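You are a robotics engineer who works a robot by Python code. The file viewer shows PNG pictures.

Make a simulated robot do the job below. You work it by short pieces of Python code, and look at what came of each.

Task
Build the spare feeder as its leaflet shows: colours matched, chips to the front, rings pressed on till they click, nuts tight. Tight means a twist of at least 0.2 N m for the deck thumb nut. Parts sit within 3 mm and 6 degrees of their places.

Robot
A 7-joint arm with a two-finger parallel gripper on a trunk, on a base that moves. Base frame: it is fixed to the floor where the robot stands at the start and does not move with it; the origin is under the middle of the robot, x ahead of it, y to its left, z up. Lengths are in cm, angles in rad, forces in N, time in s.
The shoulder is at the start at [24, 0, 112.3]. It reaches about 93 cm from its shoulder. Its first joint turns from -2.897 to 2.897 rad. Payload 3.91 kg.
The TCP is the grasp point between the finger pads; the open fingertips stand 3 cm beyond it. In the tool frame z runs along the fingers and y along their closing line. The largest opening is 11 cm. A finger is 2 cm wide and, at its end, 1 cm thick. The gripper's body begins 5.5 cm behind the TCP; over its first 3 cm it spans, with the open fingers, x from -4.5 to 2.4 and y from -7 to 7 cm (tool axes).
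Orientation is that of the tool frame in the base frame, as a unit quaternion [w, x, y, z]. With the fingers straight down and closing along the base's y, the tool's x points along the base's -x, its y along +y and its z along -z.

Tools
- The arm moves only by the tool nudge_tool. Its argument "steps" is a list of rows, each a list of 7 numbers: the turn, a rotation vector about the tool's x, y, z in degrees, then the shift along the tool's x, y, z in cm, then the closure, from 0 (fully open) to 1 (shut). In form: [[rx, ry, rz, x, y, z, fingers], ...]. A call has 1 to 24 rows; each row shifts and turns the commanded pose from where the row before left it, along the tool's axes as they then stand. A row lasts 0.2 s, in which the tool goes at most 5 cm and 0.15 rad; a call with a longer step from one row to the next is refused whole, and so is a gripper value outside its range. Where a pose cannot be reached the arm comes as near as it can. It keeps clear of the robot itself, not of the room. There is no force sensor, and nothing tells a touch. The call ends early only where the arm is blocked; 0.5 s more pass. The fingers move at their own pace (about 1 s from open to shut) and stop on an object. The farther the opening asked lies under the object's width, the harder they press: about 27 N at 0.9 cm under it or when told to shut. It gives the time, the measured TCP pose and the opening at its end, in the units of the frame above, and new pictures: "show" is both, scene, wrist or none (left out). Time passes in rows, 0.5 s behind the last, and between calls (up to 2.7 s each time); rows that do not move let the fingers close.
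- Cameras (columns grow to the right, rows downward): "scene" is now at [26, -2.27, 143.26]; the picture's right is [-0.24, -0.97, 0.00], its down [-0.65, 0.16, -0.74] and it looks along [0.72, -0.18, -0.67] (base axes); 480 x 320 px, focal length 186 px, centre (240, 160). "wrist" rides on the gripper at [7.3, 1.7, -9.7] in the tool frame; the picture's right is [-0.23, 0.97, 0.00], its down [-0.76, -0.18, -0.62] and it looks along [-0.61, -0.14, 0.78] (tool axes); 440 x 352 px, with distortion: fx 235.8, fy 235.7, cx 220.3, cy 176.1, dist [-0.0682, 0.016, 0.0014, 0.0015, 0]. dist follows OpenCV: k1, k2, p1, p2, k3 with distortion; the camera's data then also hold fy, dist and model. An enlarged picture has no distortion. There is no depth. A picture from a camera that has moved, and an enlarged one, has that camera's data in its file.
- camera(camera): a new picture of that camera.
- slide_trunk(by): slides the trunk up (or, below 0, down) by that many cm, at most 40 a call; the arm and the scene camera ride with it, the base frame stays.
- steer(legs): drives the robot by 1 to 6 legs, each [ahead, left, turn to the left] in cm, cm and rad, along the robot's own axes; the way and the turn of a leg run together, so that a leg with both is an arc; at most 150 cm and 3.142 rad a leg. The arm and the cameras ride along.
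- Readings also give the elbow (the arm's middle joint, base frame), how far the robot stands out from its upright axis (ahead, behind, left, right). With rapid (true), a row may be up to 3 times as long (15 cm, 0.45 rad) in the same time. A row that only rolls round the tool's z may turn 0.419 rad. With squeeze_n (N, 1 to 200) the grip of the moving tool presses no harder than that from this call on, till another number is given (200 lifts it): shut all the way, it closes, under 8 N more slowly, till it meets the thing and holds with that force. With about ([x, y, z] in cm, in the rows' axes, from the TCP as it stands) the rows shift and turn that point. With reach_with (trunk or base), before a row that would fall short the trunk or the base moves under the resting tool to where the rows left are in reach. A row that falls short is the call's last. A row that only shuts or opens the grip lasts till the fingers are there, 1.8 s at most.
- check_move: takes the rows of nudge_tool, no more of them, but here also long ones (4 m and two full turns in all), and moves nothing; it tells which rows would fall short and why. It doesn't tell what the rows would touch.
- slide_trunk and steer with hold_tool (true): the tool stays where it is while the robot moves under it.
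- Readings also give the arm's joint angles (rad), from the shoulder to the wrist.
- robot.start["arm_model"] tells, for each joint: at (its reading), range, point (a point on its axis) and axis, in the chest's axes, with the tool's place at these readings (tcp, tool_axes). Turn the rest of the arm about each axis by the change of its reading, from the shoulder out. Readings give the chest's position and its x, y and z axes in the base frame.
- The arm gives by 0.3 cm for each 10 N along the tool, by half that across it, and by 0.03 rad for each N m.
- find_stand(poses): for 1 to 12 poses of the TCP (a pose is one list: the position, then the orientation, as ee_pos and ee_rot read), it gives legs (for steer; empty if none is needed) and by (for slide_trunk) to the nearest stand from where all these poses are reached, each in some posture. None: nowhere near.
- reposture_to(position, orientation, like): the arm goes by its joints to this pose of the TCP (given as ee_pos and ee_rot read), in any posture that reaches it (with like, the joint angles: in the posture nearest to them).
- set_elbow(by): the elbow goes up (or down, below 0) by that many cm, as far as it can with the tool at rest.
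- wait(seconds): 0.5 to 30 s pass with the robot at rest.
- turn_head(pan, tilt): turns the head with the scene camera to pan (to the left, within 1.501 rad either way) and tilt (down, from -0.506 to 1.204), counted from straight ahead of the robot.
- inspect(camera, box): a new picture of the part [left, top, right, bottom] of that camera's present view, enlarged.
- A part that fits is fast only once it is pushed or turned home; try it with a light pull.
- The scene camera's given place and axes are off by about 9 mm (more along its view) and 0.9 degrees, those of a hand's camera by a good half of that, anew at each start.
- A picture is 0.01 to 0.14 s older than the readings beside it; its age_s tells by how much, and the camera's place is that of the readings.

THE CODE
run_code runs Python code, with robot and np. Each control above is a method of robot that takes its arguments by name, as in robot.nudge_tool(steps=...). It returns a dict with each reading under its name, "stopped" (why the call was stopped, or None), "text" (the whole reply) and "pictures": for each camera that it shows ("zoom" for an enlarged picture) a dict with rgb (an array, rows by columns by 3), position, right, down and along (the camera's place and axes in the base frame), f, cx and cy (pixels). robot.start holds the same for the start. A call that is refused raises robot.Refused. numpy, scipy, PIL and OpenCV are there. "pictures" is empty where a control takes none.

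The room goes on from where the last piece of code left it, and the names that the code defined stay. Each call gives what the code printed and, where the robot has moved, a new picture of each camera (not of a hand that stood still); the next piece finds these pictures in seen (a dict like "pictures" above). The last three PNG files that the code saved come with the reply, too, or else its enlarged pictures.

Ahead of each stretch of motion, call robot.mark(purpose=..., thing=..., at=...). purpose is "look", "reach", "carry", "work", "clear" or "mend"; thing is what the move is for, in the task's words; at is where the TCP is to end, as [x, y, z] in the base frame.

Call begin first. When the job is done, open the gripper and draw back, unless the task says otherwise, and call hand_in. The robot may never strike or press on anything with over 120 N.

Request:
begin()

```text
The code runs in /workdir/runs/start0.
clock: 0.0
ee_pos: [50.57, 14.98, 116.25]
ee_rot: [0.0, -0.001, 1.0, 0.001]
opening: 11.01
joint angles: [-1.59, 1.714, 0.883, 2.196, 1.007, 2.011, 2.356]
elbow: [25.89, 35.26, 119.84]
trunk travel left (down, up): [-63.8, 4.4]
robot x, y, heading: [-0.2, 0.17, 0.002]
stands out: [55.8, 34.0, 42.5, 34.0]
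chest position: [14.04, 0.03, 112.31]
chest axes: [[1.0, 0.0, 0.0], [0.0, 1.0, 0.0], [0.0, 0.0, 1.0]]
head pan, tilt: [-0.246, 0.738]
at 0 s; pictures: scene, wrist
```

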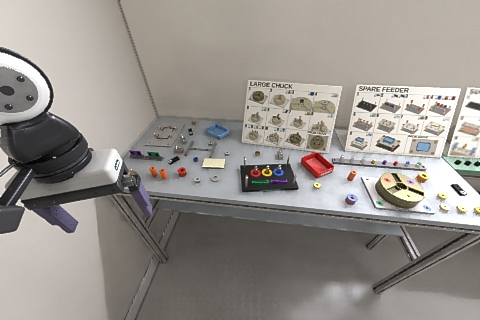

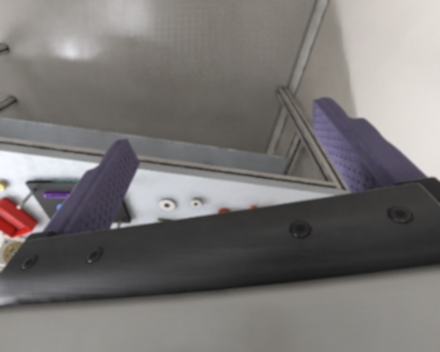

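```python
print(robot.start.keys())
print(robot.start['text'])
print(robot.start['arm_model'])
r=robot.inspect(camera='scene',box=[345,78,465,162])
z=r['pictures']['zoom']; print({k:(v if k!='rgb' else v.shape) for k,v in z.items()})
r=robot.inspect(camera='scene',box=[120,110,240,190])
r=robot.inspect(camera='scene',box=[225,135,345,215])
```

```text
dict_keys(['stopped', 'text', 'clock', 'ee_pos', 'ee_rot', 'opening', 'joint angles', 'elbow', 'trunk travel left (down, up)', 'robot x, y, heading', 'stands out', 'chest position', 'chest axes', 'head pan, tilt', 'pictures', 'arm_model'])
clock: 0.0
ee_pos: [50.57, 14.98, 116.25]
ee_rot: [0.0, -0.001, 1.0, 0.001]
opening: 11.01
joint angles: [-1.59, 1.714, 0.883, 2.196, 1.007, 2.011, 2.356]
elbow: [25.89, 35.26, 119.84]
trunk travel left (down, up): [-63.8, 4.4]
robot x, y, heading: [-0.2, 0.17, 0.002]
stands out: [55.8, 34.0, 42.5, 34.0]
chest position: [14.04, 0.03, 112.31]
chest axes: [[1.0, 0.0, 0.0], [0.0, 1.0, 0.0], [0.0, 0.0, 1.0]]
head pan, tilt: [-0.246, 0.738]
{'at': [-1.59017, 1.71426, 0.88366, 2.19562, 1.00758, 2.00992, 2.35585], 'range': [[-2.86234, 2.86234], [-1.15192, 2.16421], [-2.56563, 2.56563], [0.03491, 2.56563], [-2.86234, 2.86234], [-2.00713, 2.00713], [-3.00197, 3.00197]], 'point': [[10.0, 0.0, 10.0], [10.0, 0.0, 0.0], [9.79, 10.69, 1.54], [12.05, 35.36, 7.36], [20.96, 30.65, 13.97], [36.61, 14.98, 24.39], [36.61, 14.98, 17.39]], 'axis': [[0.0, 0.0, -1.0], [0.9998, 0.0193, 0.0], [-0.0191, 0.9895, 0.143], [0.6321, 0.1227, -0.7651], [0.6395, -0.6403, 0.4255], [0.7076, 0.7066, 0.0], [0.0003, -0.0002, -1.0]], 'slides': [False, False, False, False, False, False, False], 'tcp': [36.62, 14.97, 3.89], 'tool_axes': [[-1.0, 0.0003, -0.0003], [0.0003, 1.0, -0.0002], [0.0003, -0.0002, -1.0]]}
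{'position': array([ 26.  ,  -2.27, 143.26]), 'right': array([-0.2442, -0.9697,  0.    ]), 'down': array([-0.6525,  0.1643, -0.7398]), 'along': array([ 0.7174, -0.1807, -0.6729]), 'f': 710.5, 'cx': -388.6, 'cy': 312.4, 'age_s': 0.022, 'rgb': (320, 480, 3)}
at 0 s; pictures: 002_zoom.png, 003_zoom.png, 004_zoom.png
```

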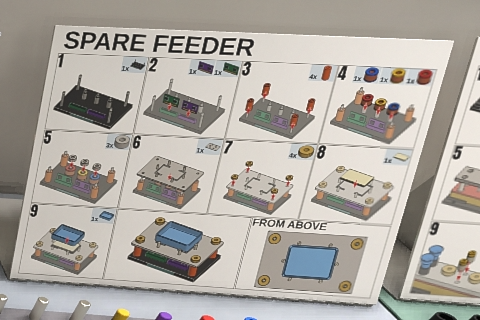

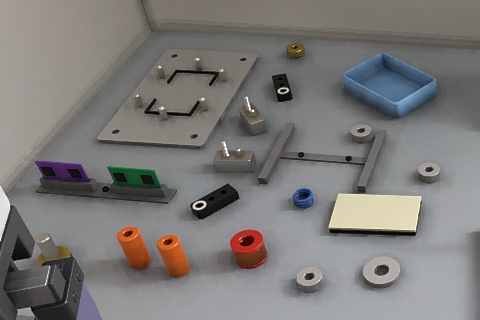

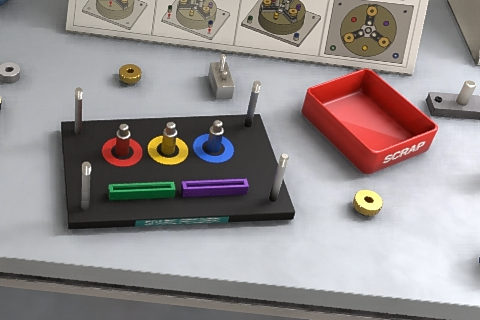

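```python
from PIL import Image
import cv2
def zoom(box,cam='scene',name=None,up=2):
    r=robot.inspect(camera=cam,box=list(box))
    z=r['pictures']['zoom']
    if name:
        im=Image.fromarray(z['rgb']); im=im.resize((im.width*up,im.height*up),Image.LANCZOS); im.save(name)
    return z
zoom([354,88,408,124],name='a.png',up=3)
zoom([404,88,460,126],name='b.png',up=3)
zoom([346,112,412,156],name='c.png',up=3)
```

```text
at 0 s; pictures: a.png, b.png, c.png
```

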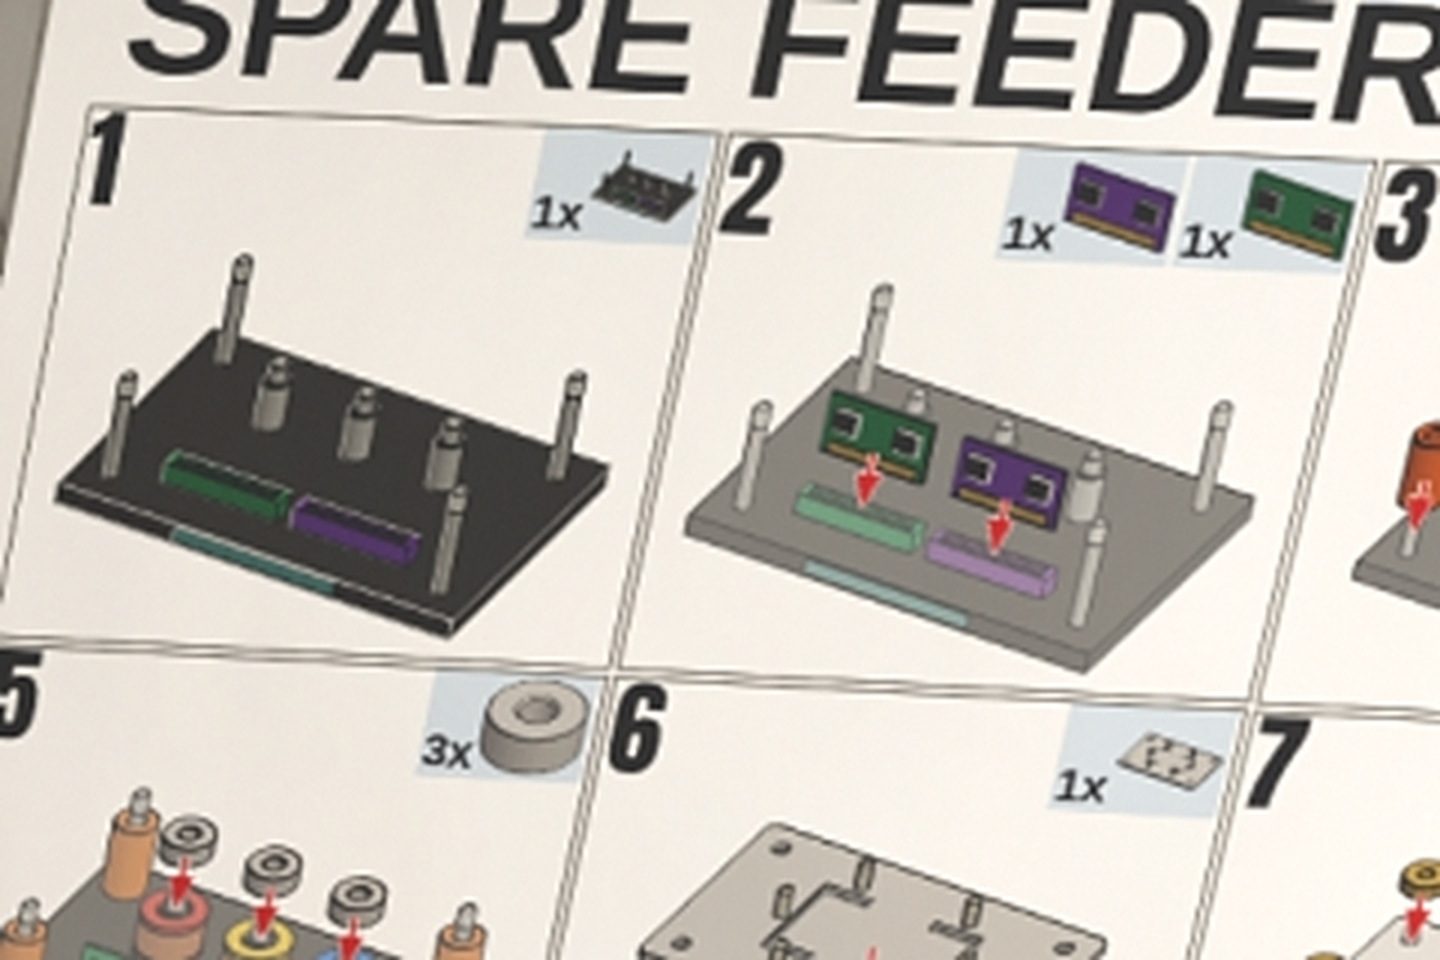

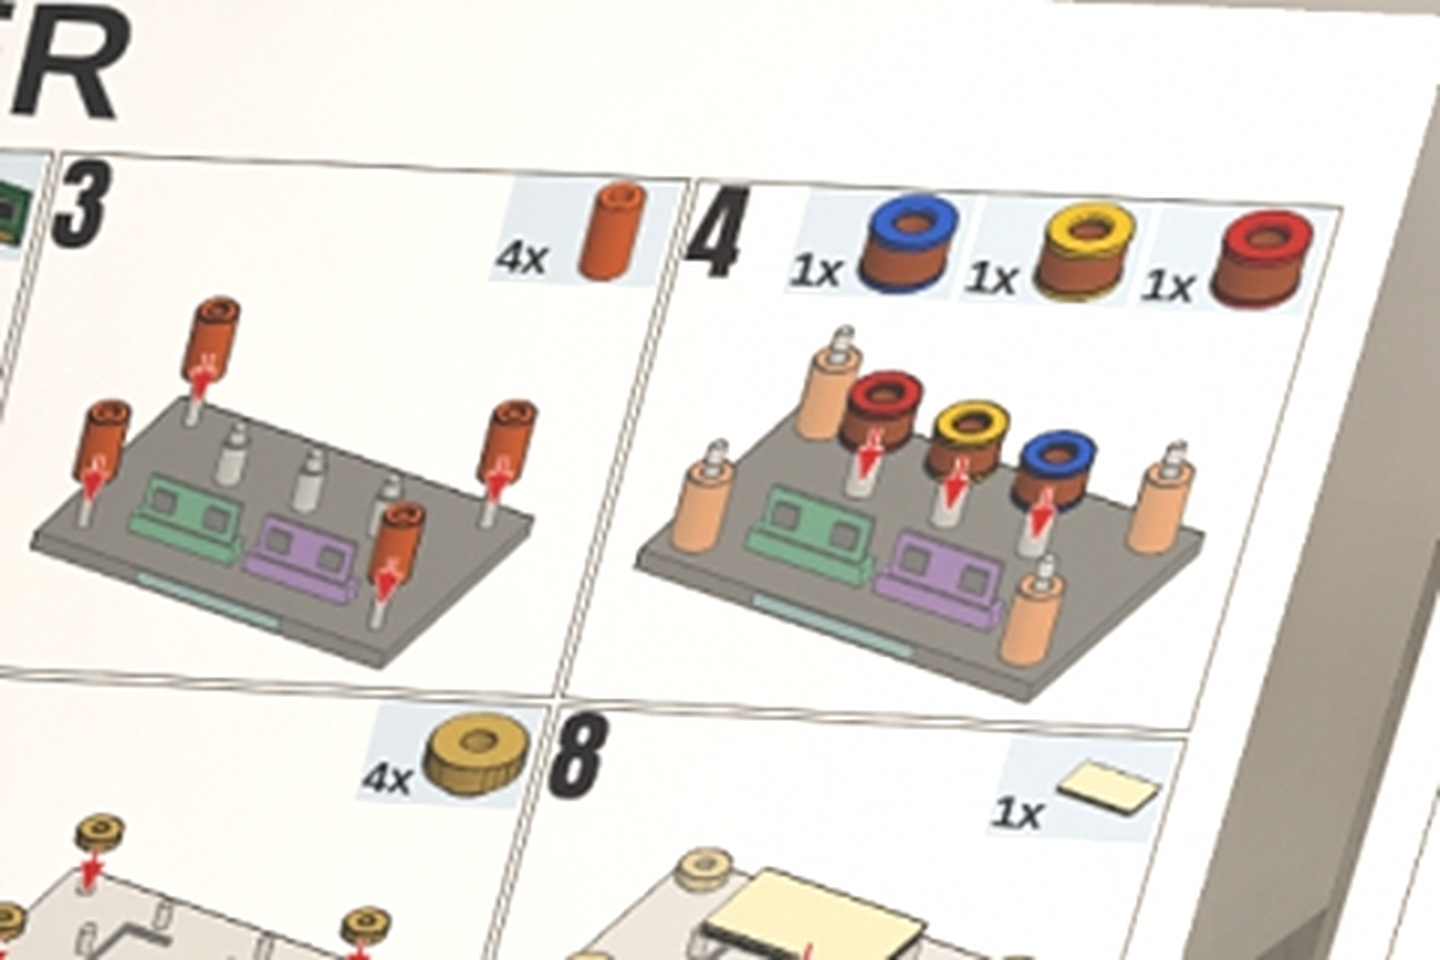

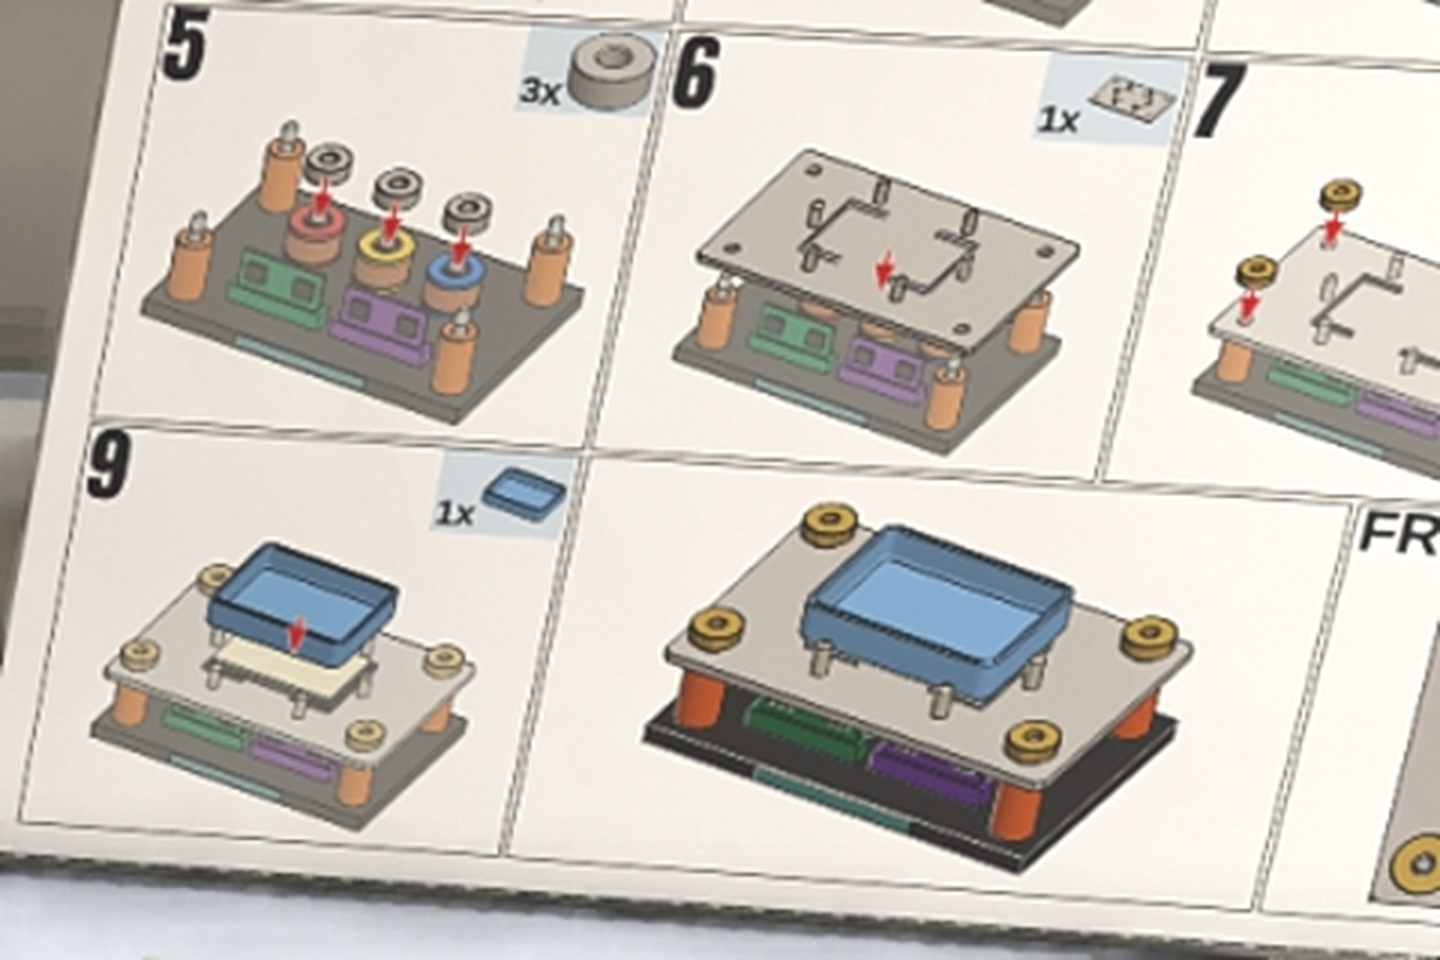

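```python
zoom([392,112,458,158],name='a.png',up=3)
zoom([325,145,405,215],name='b.png',up=3)
zoom([395,150,480,220],name='c.png',up=3)
```

```text
at 0 s; pictures: a.png, b.png, c.png
```

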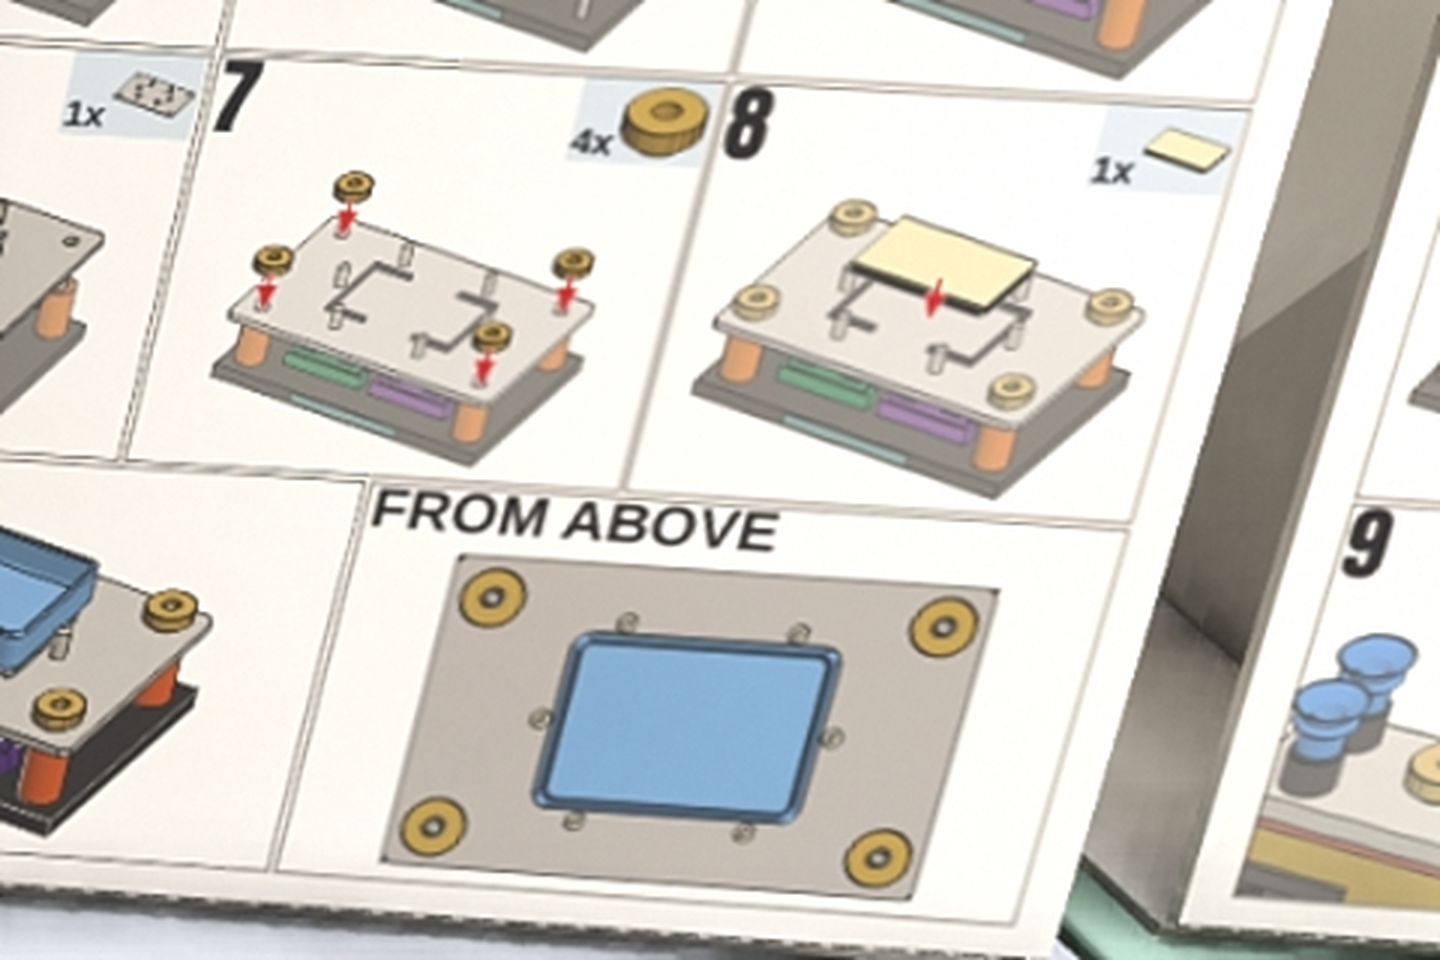

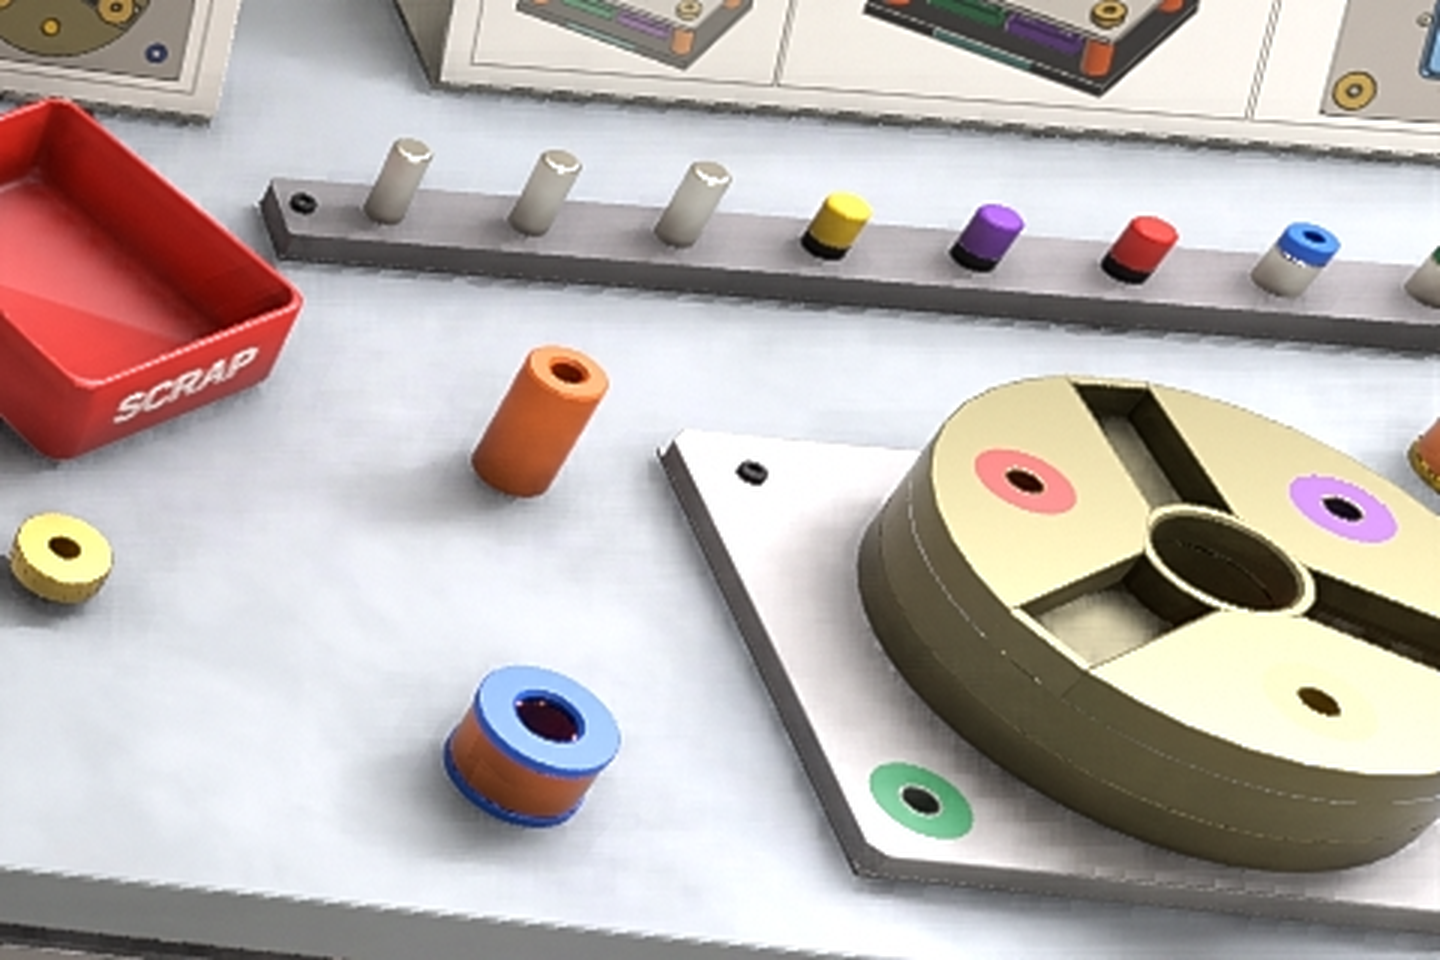

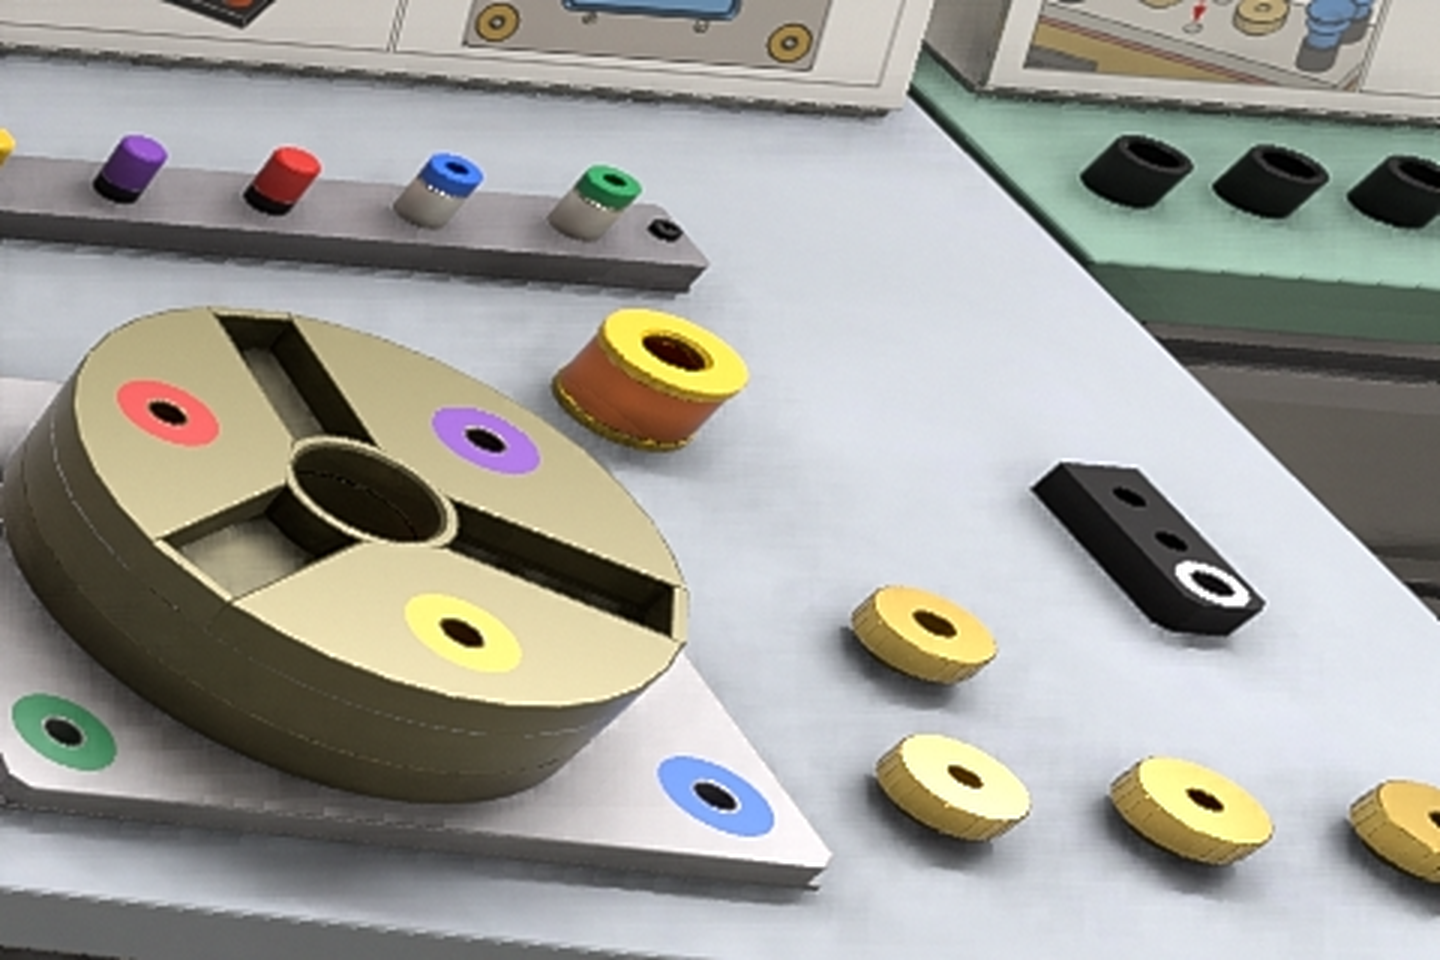

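```python
zoom([135,112,205,158],name='a.png',up=3)
zoom([175,112,245,158],name='b.png',up=3)
zoom([122,145,202,198],name='c.png',up=3)
```

```text
at 0 s; pictures: a.png, b.png, c.png
```

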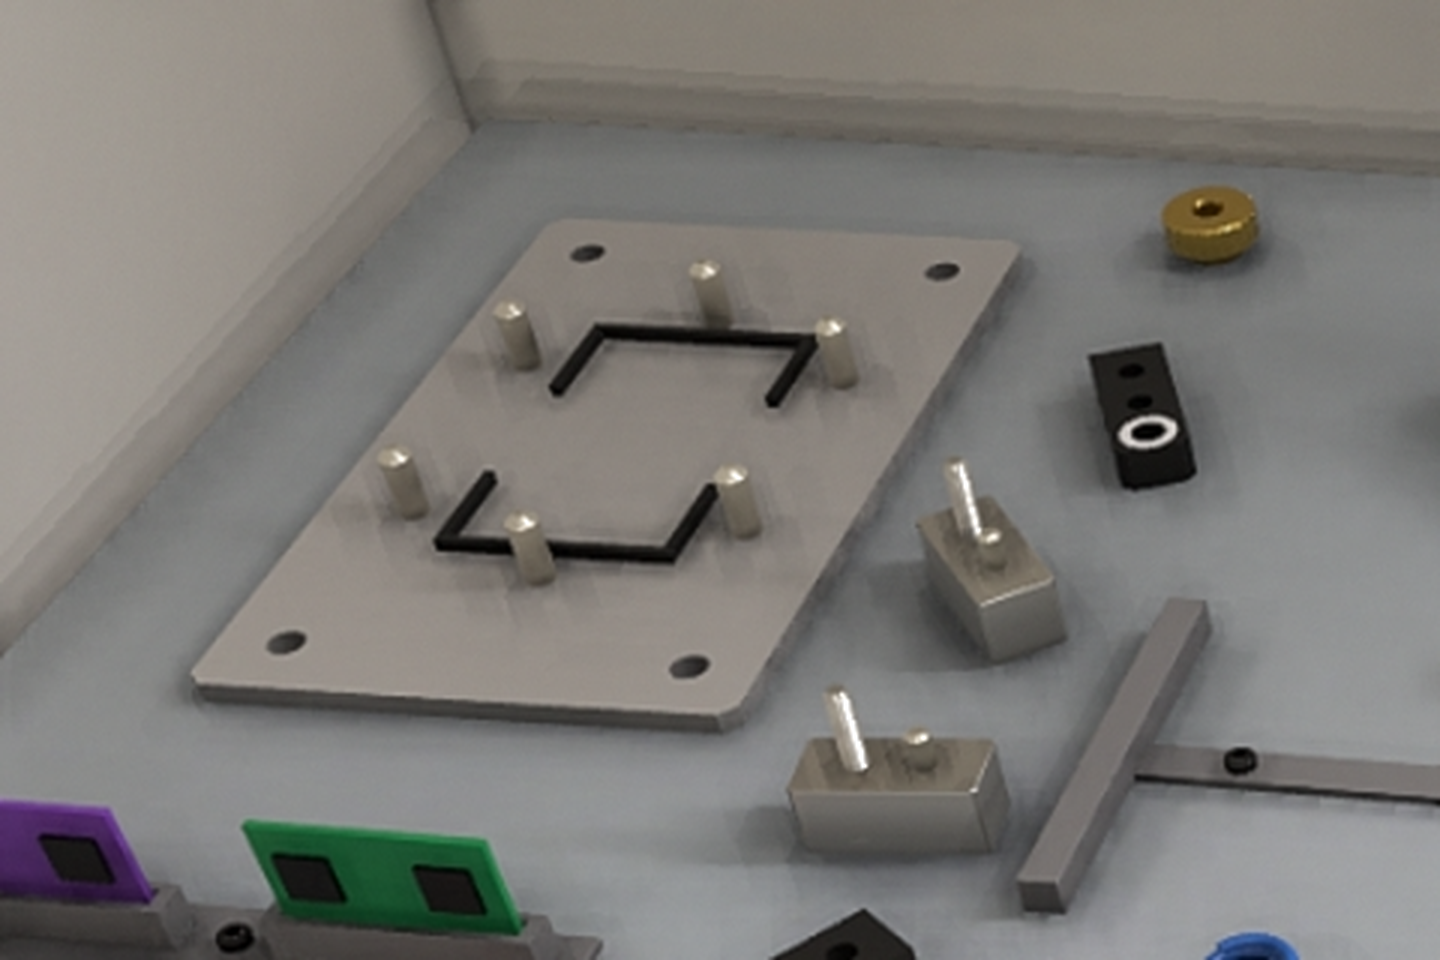

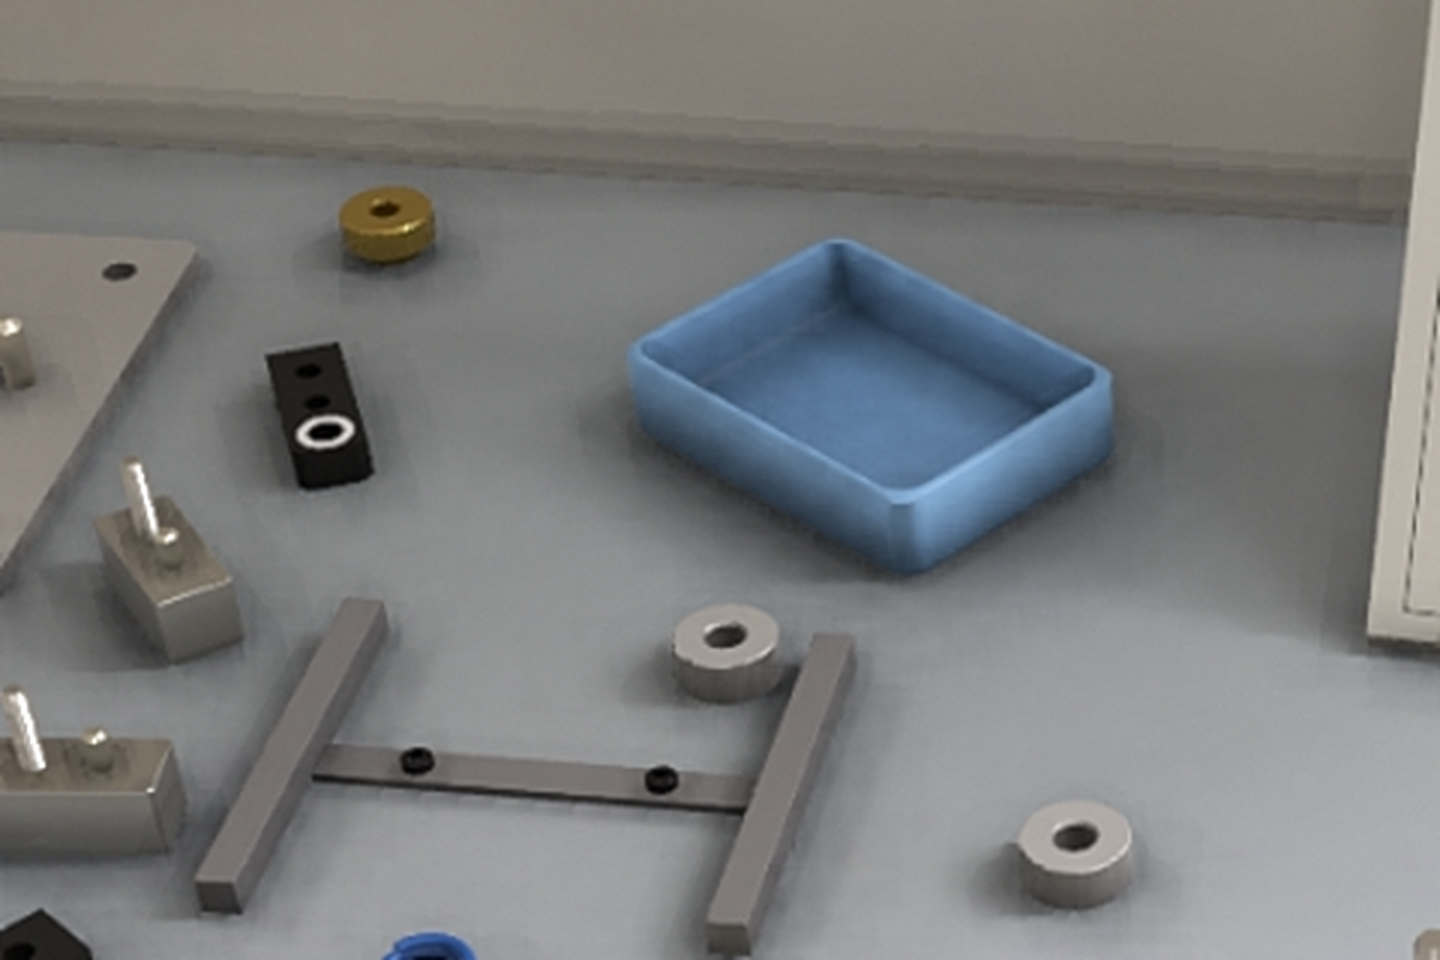

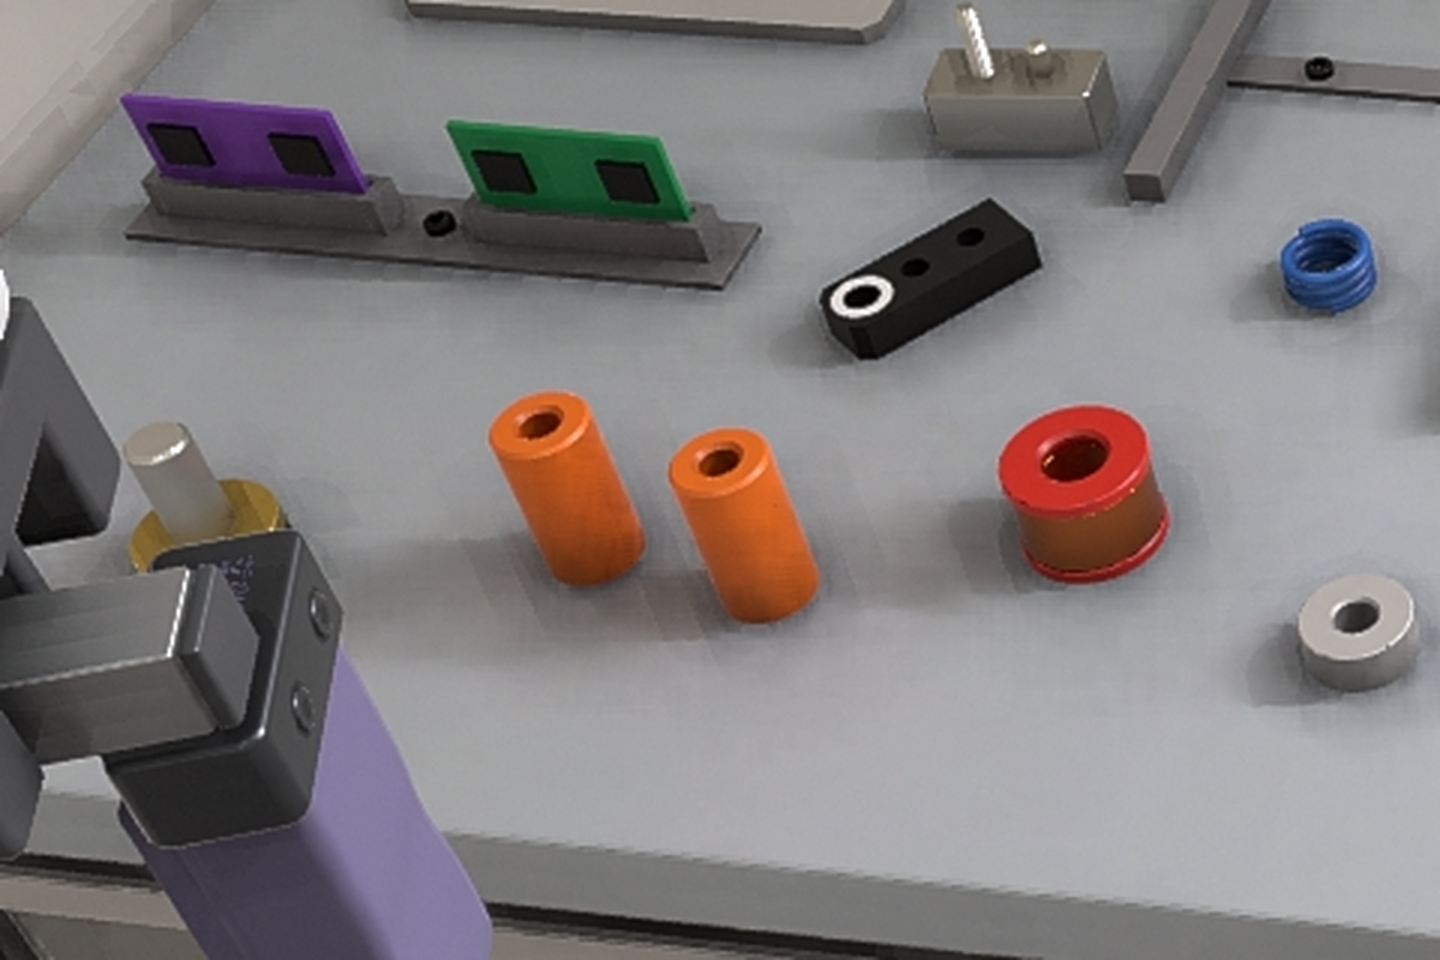

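```python
zoom([234,148,304,195],name='a.png',up=3)
zoom([185,148,245,190],name='b.png',up=3)
s0=robot.camera(camera='scene')['pictures']['scene']
Image.fromarray(s0['rgb']).resize((1440,960),Image.LANCZOS).save('c.png')
```

```text
at 0 s; pictures: a.png, b.png, c.png
```

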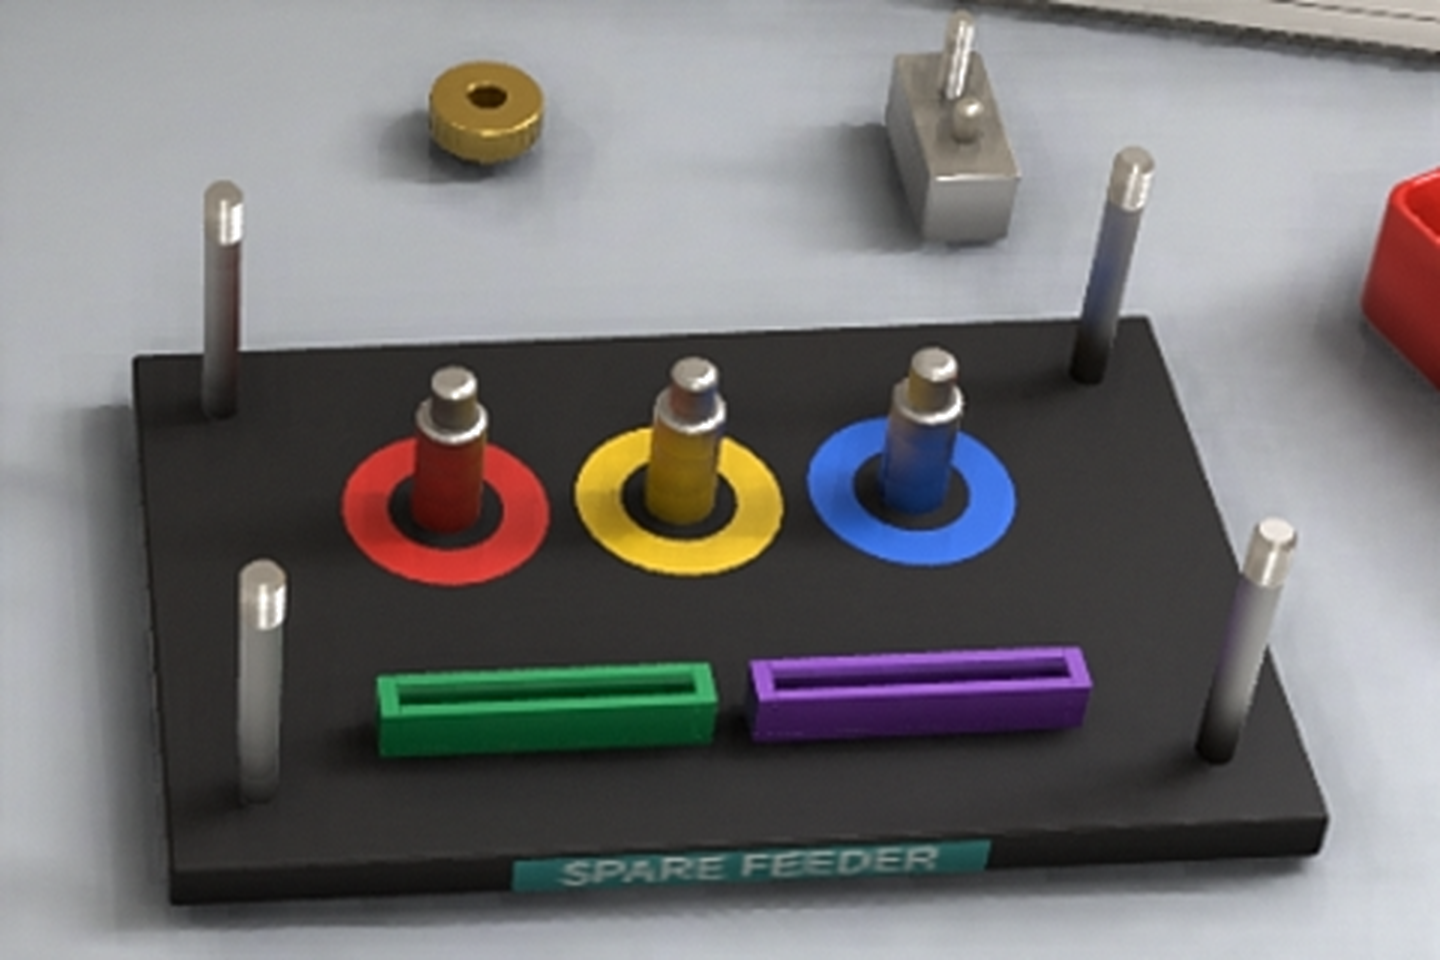

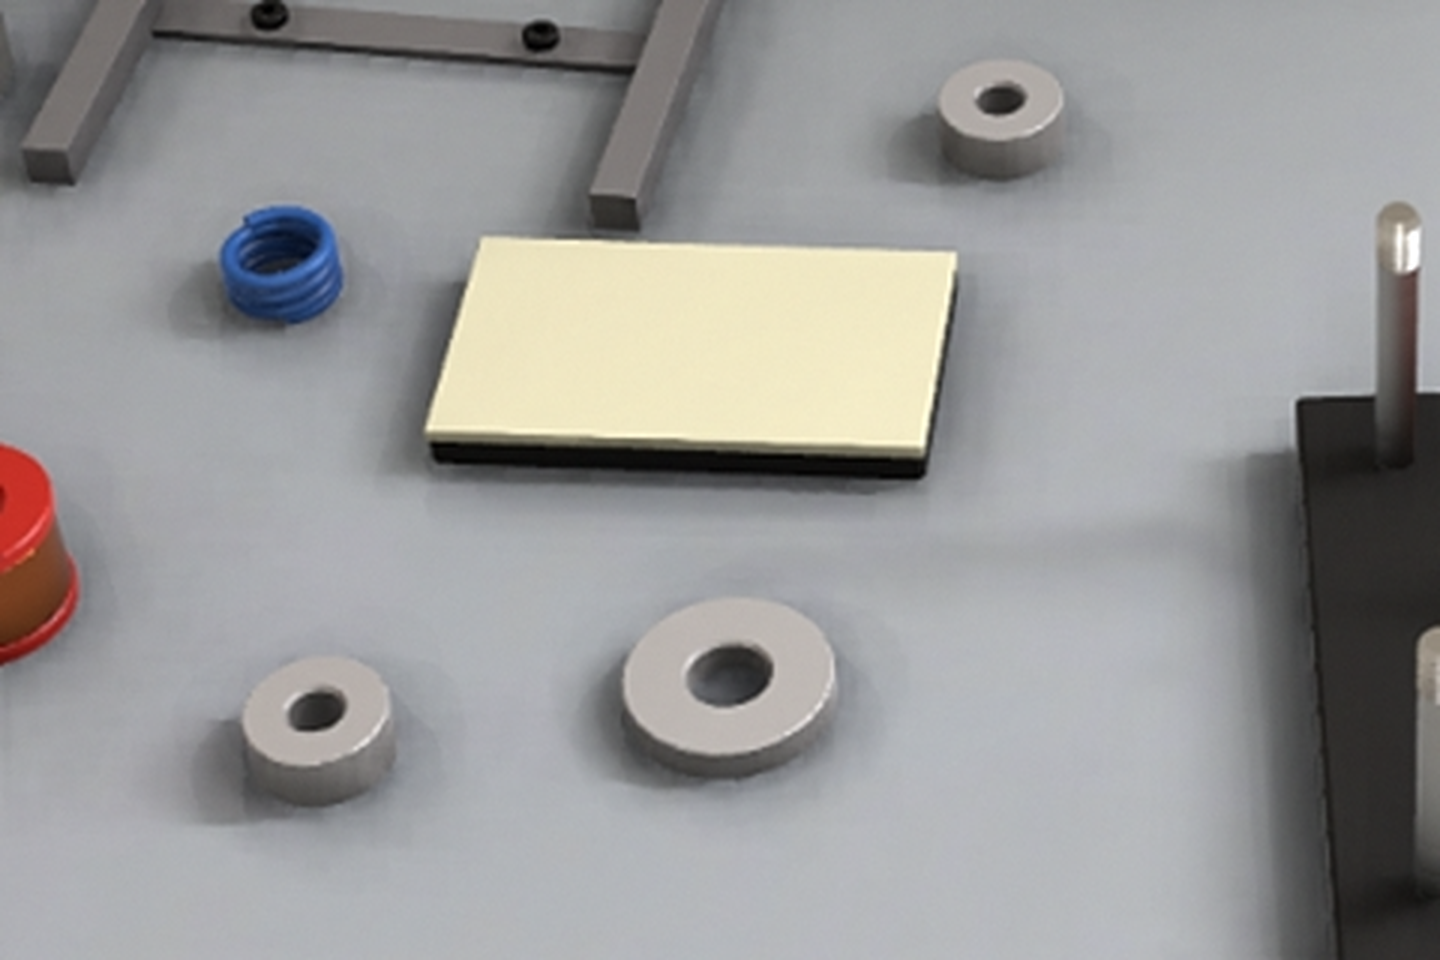

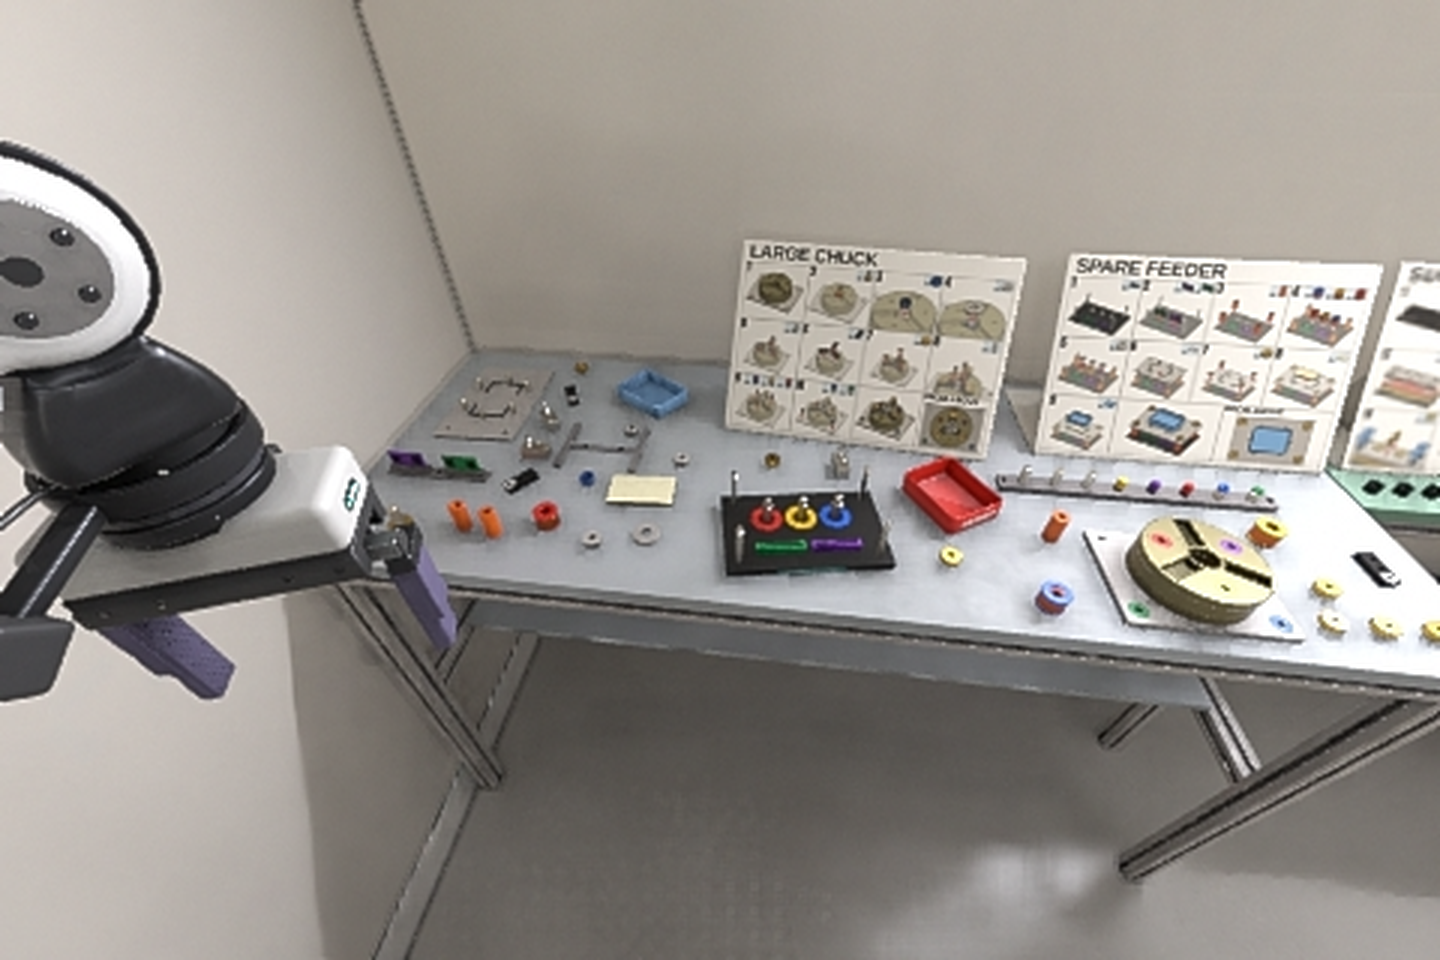

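```python
w0=robot.camera(camera='wrist')['pictures']['wrist']
print({k:(v if k!='rgb' else v.shape) for k,v in w0.items()})
zw=zoom([140,170,280,240],cam='wrist',name='a.png',up=3)
print({k:(v if k!='rgb' else v.shape) for k,v in zw.items()})
zw2=zoom([0,150,140,262],cam='wrist',name='b.png',up=3)
zs=zoom([185,148,245,190])
print({k:(v if k!='rgb' else v.shape) for k,v in zs.items()})
```

```text
{'position': array([ 43.3 ,  16.76, 126.01]), 'right': array([ 2.273e-01,  9.739e-01, -3.000e-04]), 'down': array([ 0.7621, -0.1777,  0.6227]), 'along': array([ 0.6064, -0.1417, -0.7824]), 'f': 235.8, 'cx': 220.3, 'cy': 176.1, 'fy': 235.7, 'dist': array([-0.0682,  0.016 ,  0.0014,  0.0015,  0.    ]), 'model': 'radial', 'age_s': 0.039, 'rgb': (352, 440, 3)}
{'position': array([ 43.3 ,  16.76, 126.01]), 'right': array([ 2.273e-01,  9.739e-01, -3.000e-04]), 'down': array([ 0.7621, -0.1777,  0.6227]), 'along': array([ 0.6064, -0.1417, -0.7824]), 'f': 732.6, 'cx': 253.0, 'cy': 84.4, 'age_s': 0.039, 'rgb': (351, 440, 3)}
{'position': array([ 26.  ,  -2.27, 143.26]), 'right': array([-0.2442, -0.9697,  0.    ]), 'down': array([-0.6525,  0.1643, -0.7398]), 'along': array([ 0.7174, -0.1807, -0.6729]), 'f': 1421.1, 'cx': 430.5, 'cy': 91.4, 'age_s': 0.022, 'rgb': (320, 480, 3)}
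at 0 s; pictures: a.png, b.png
```

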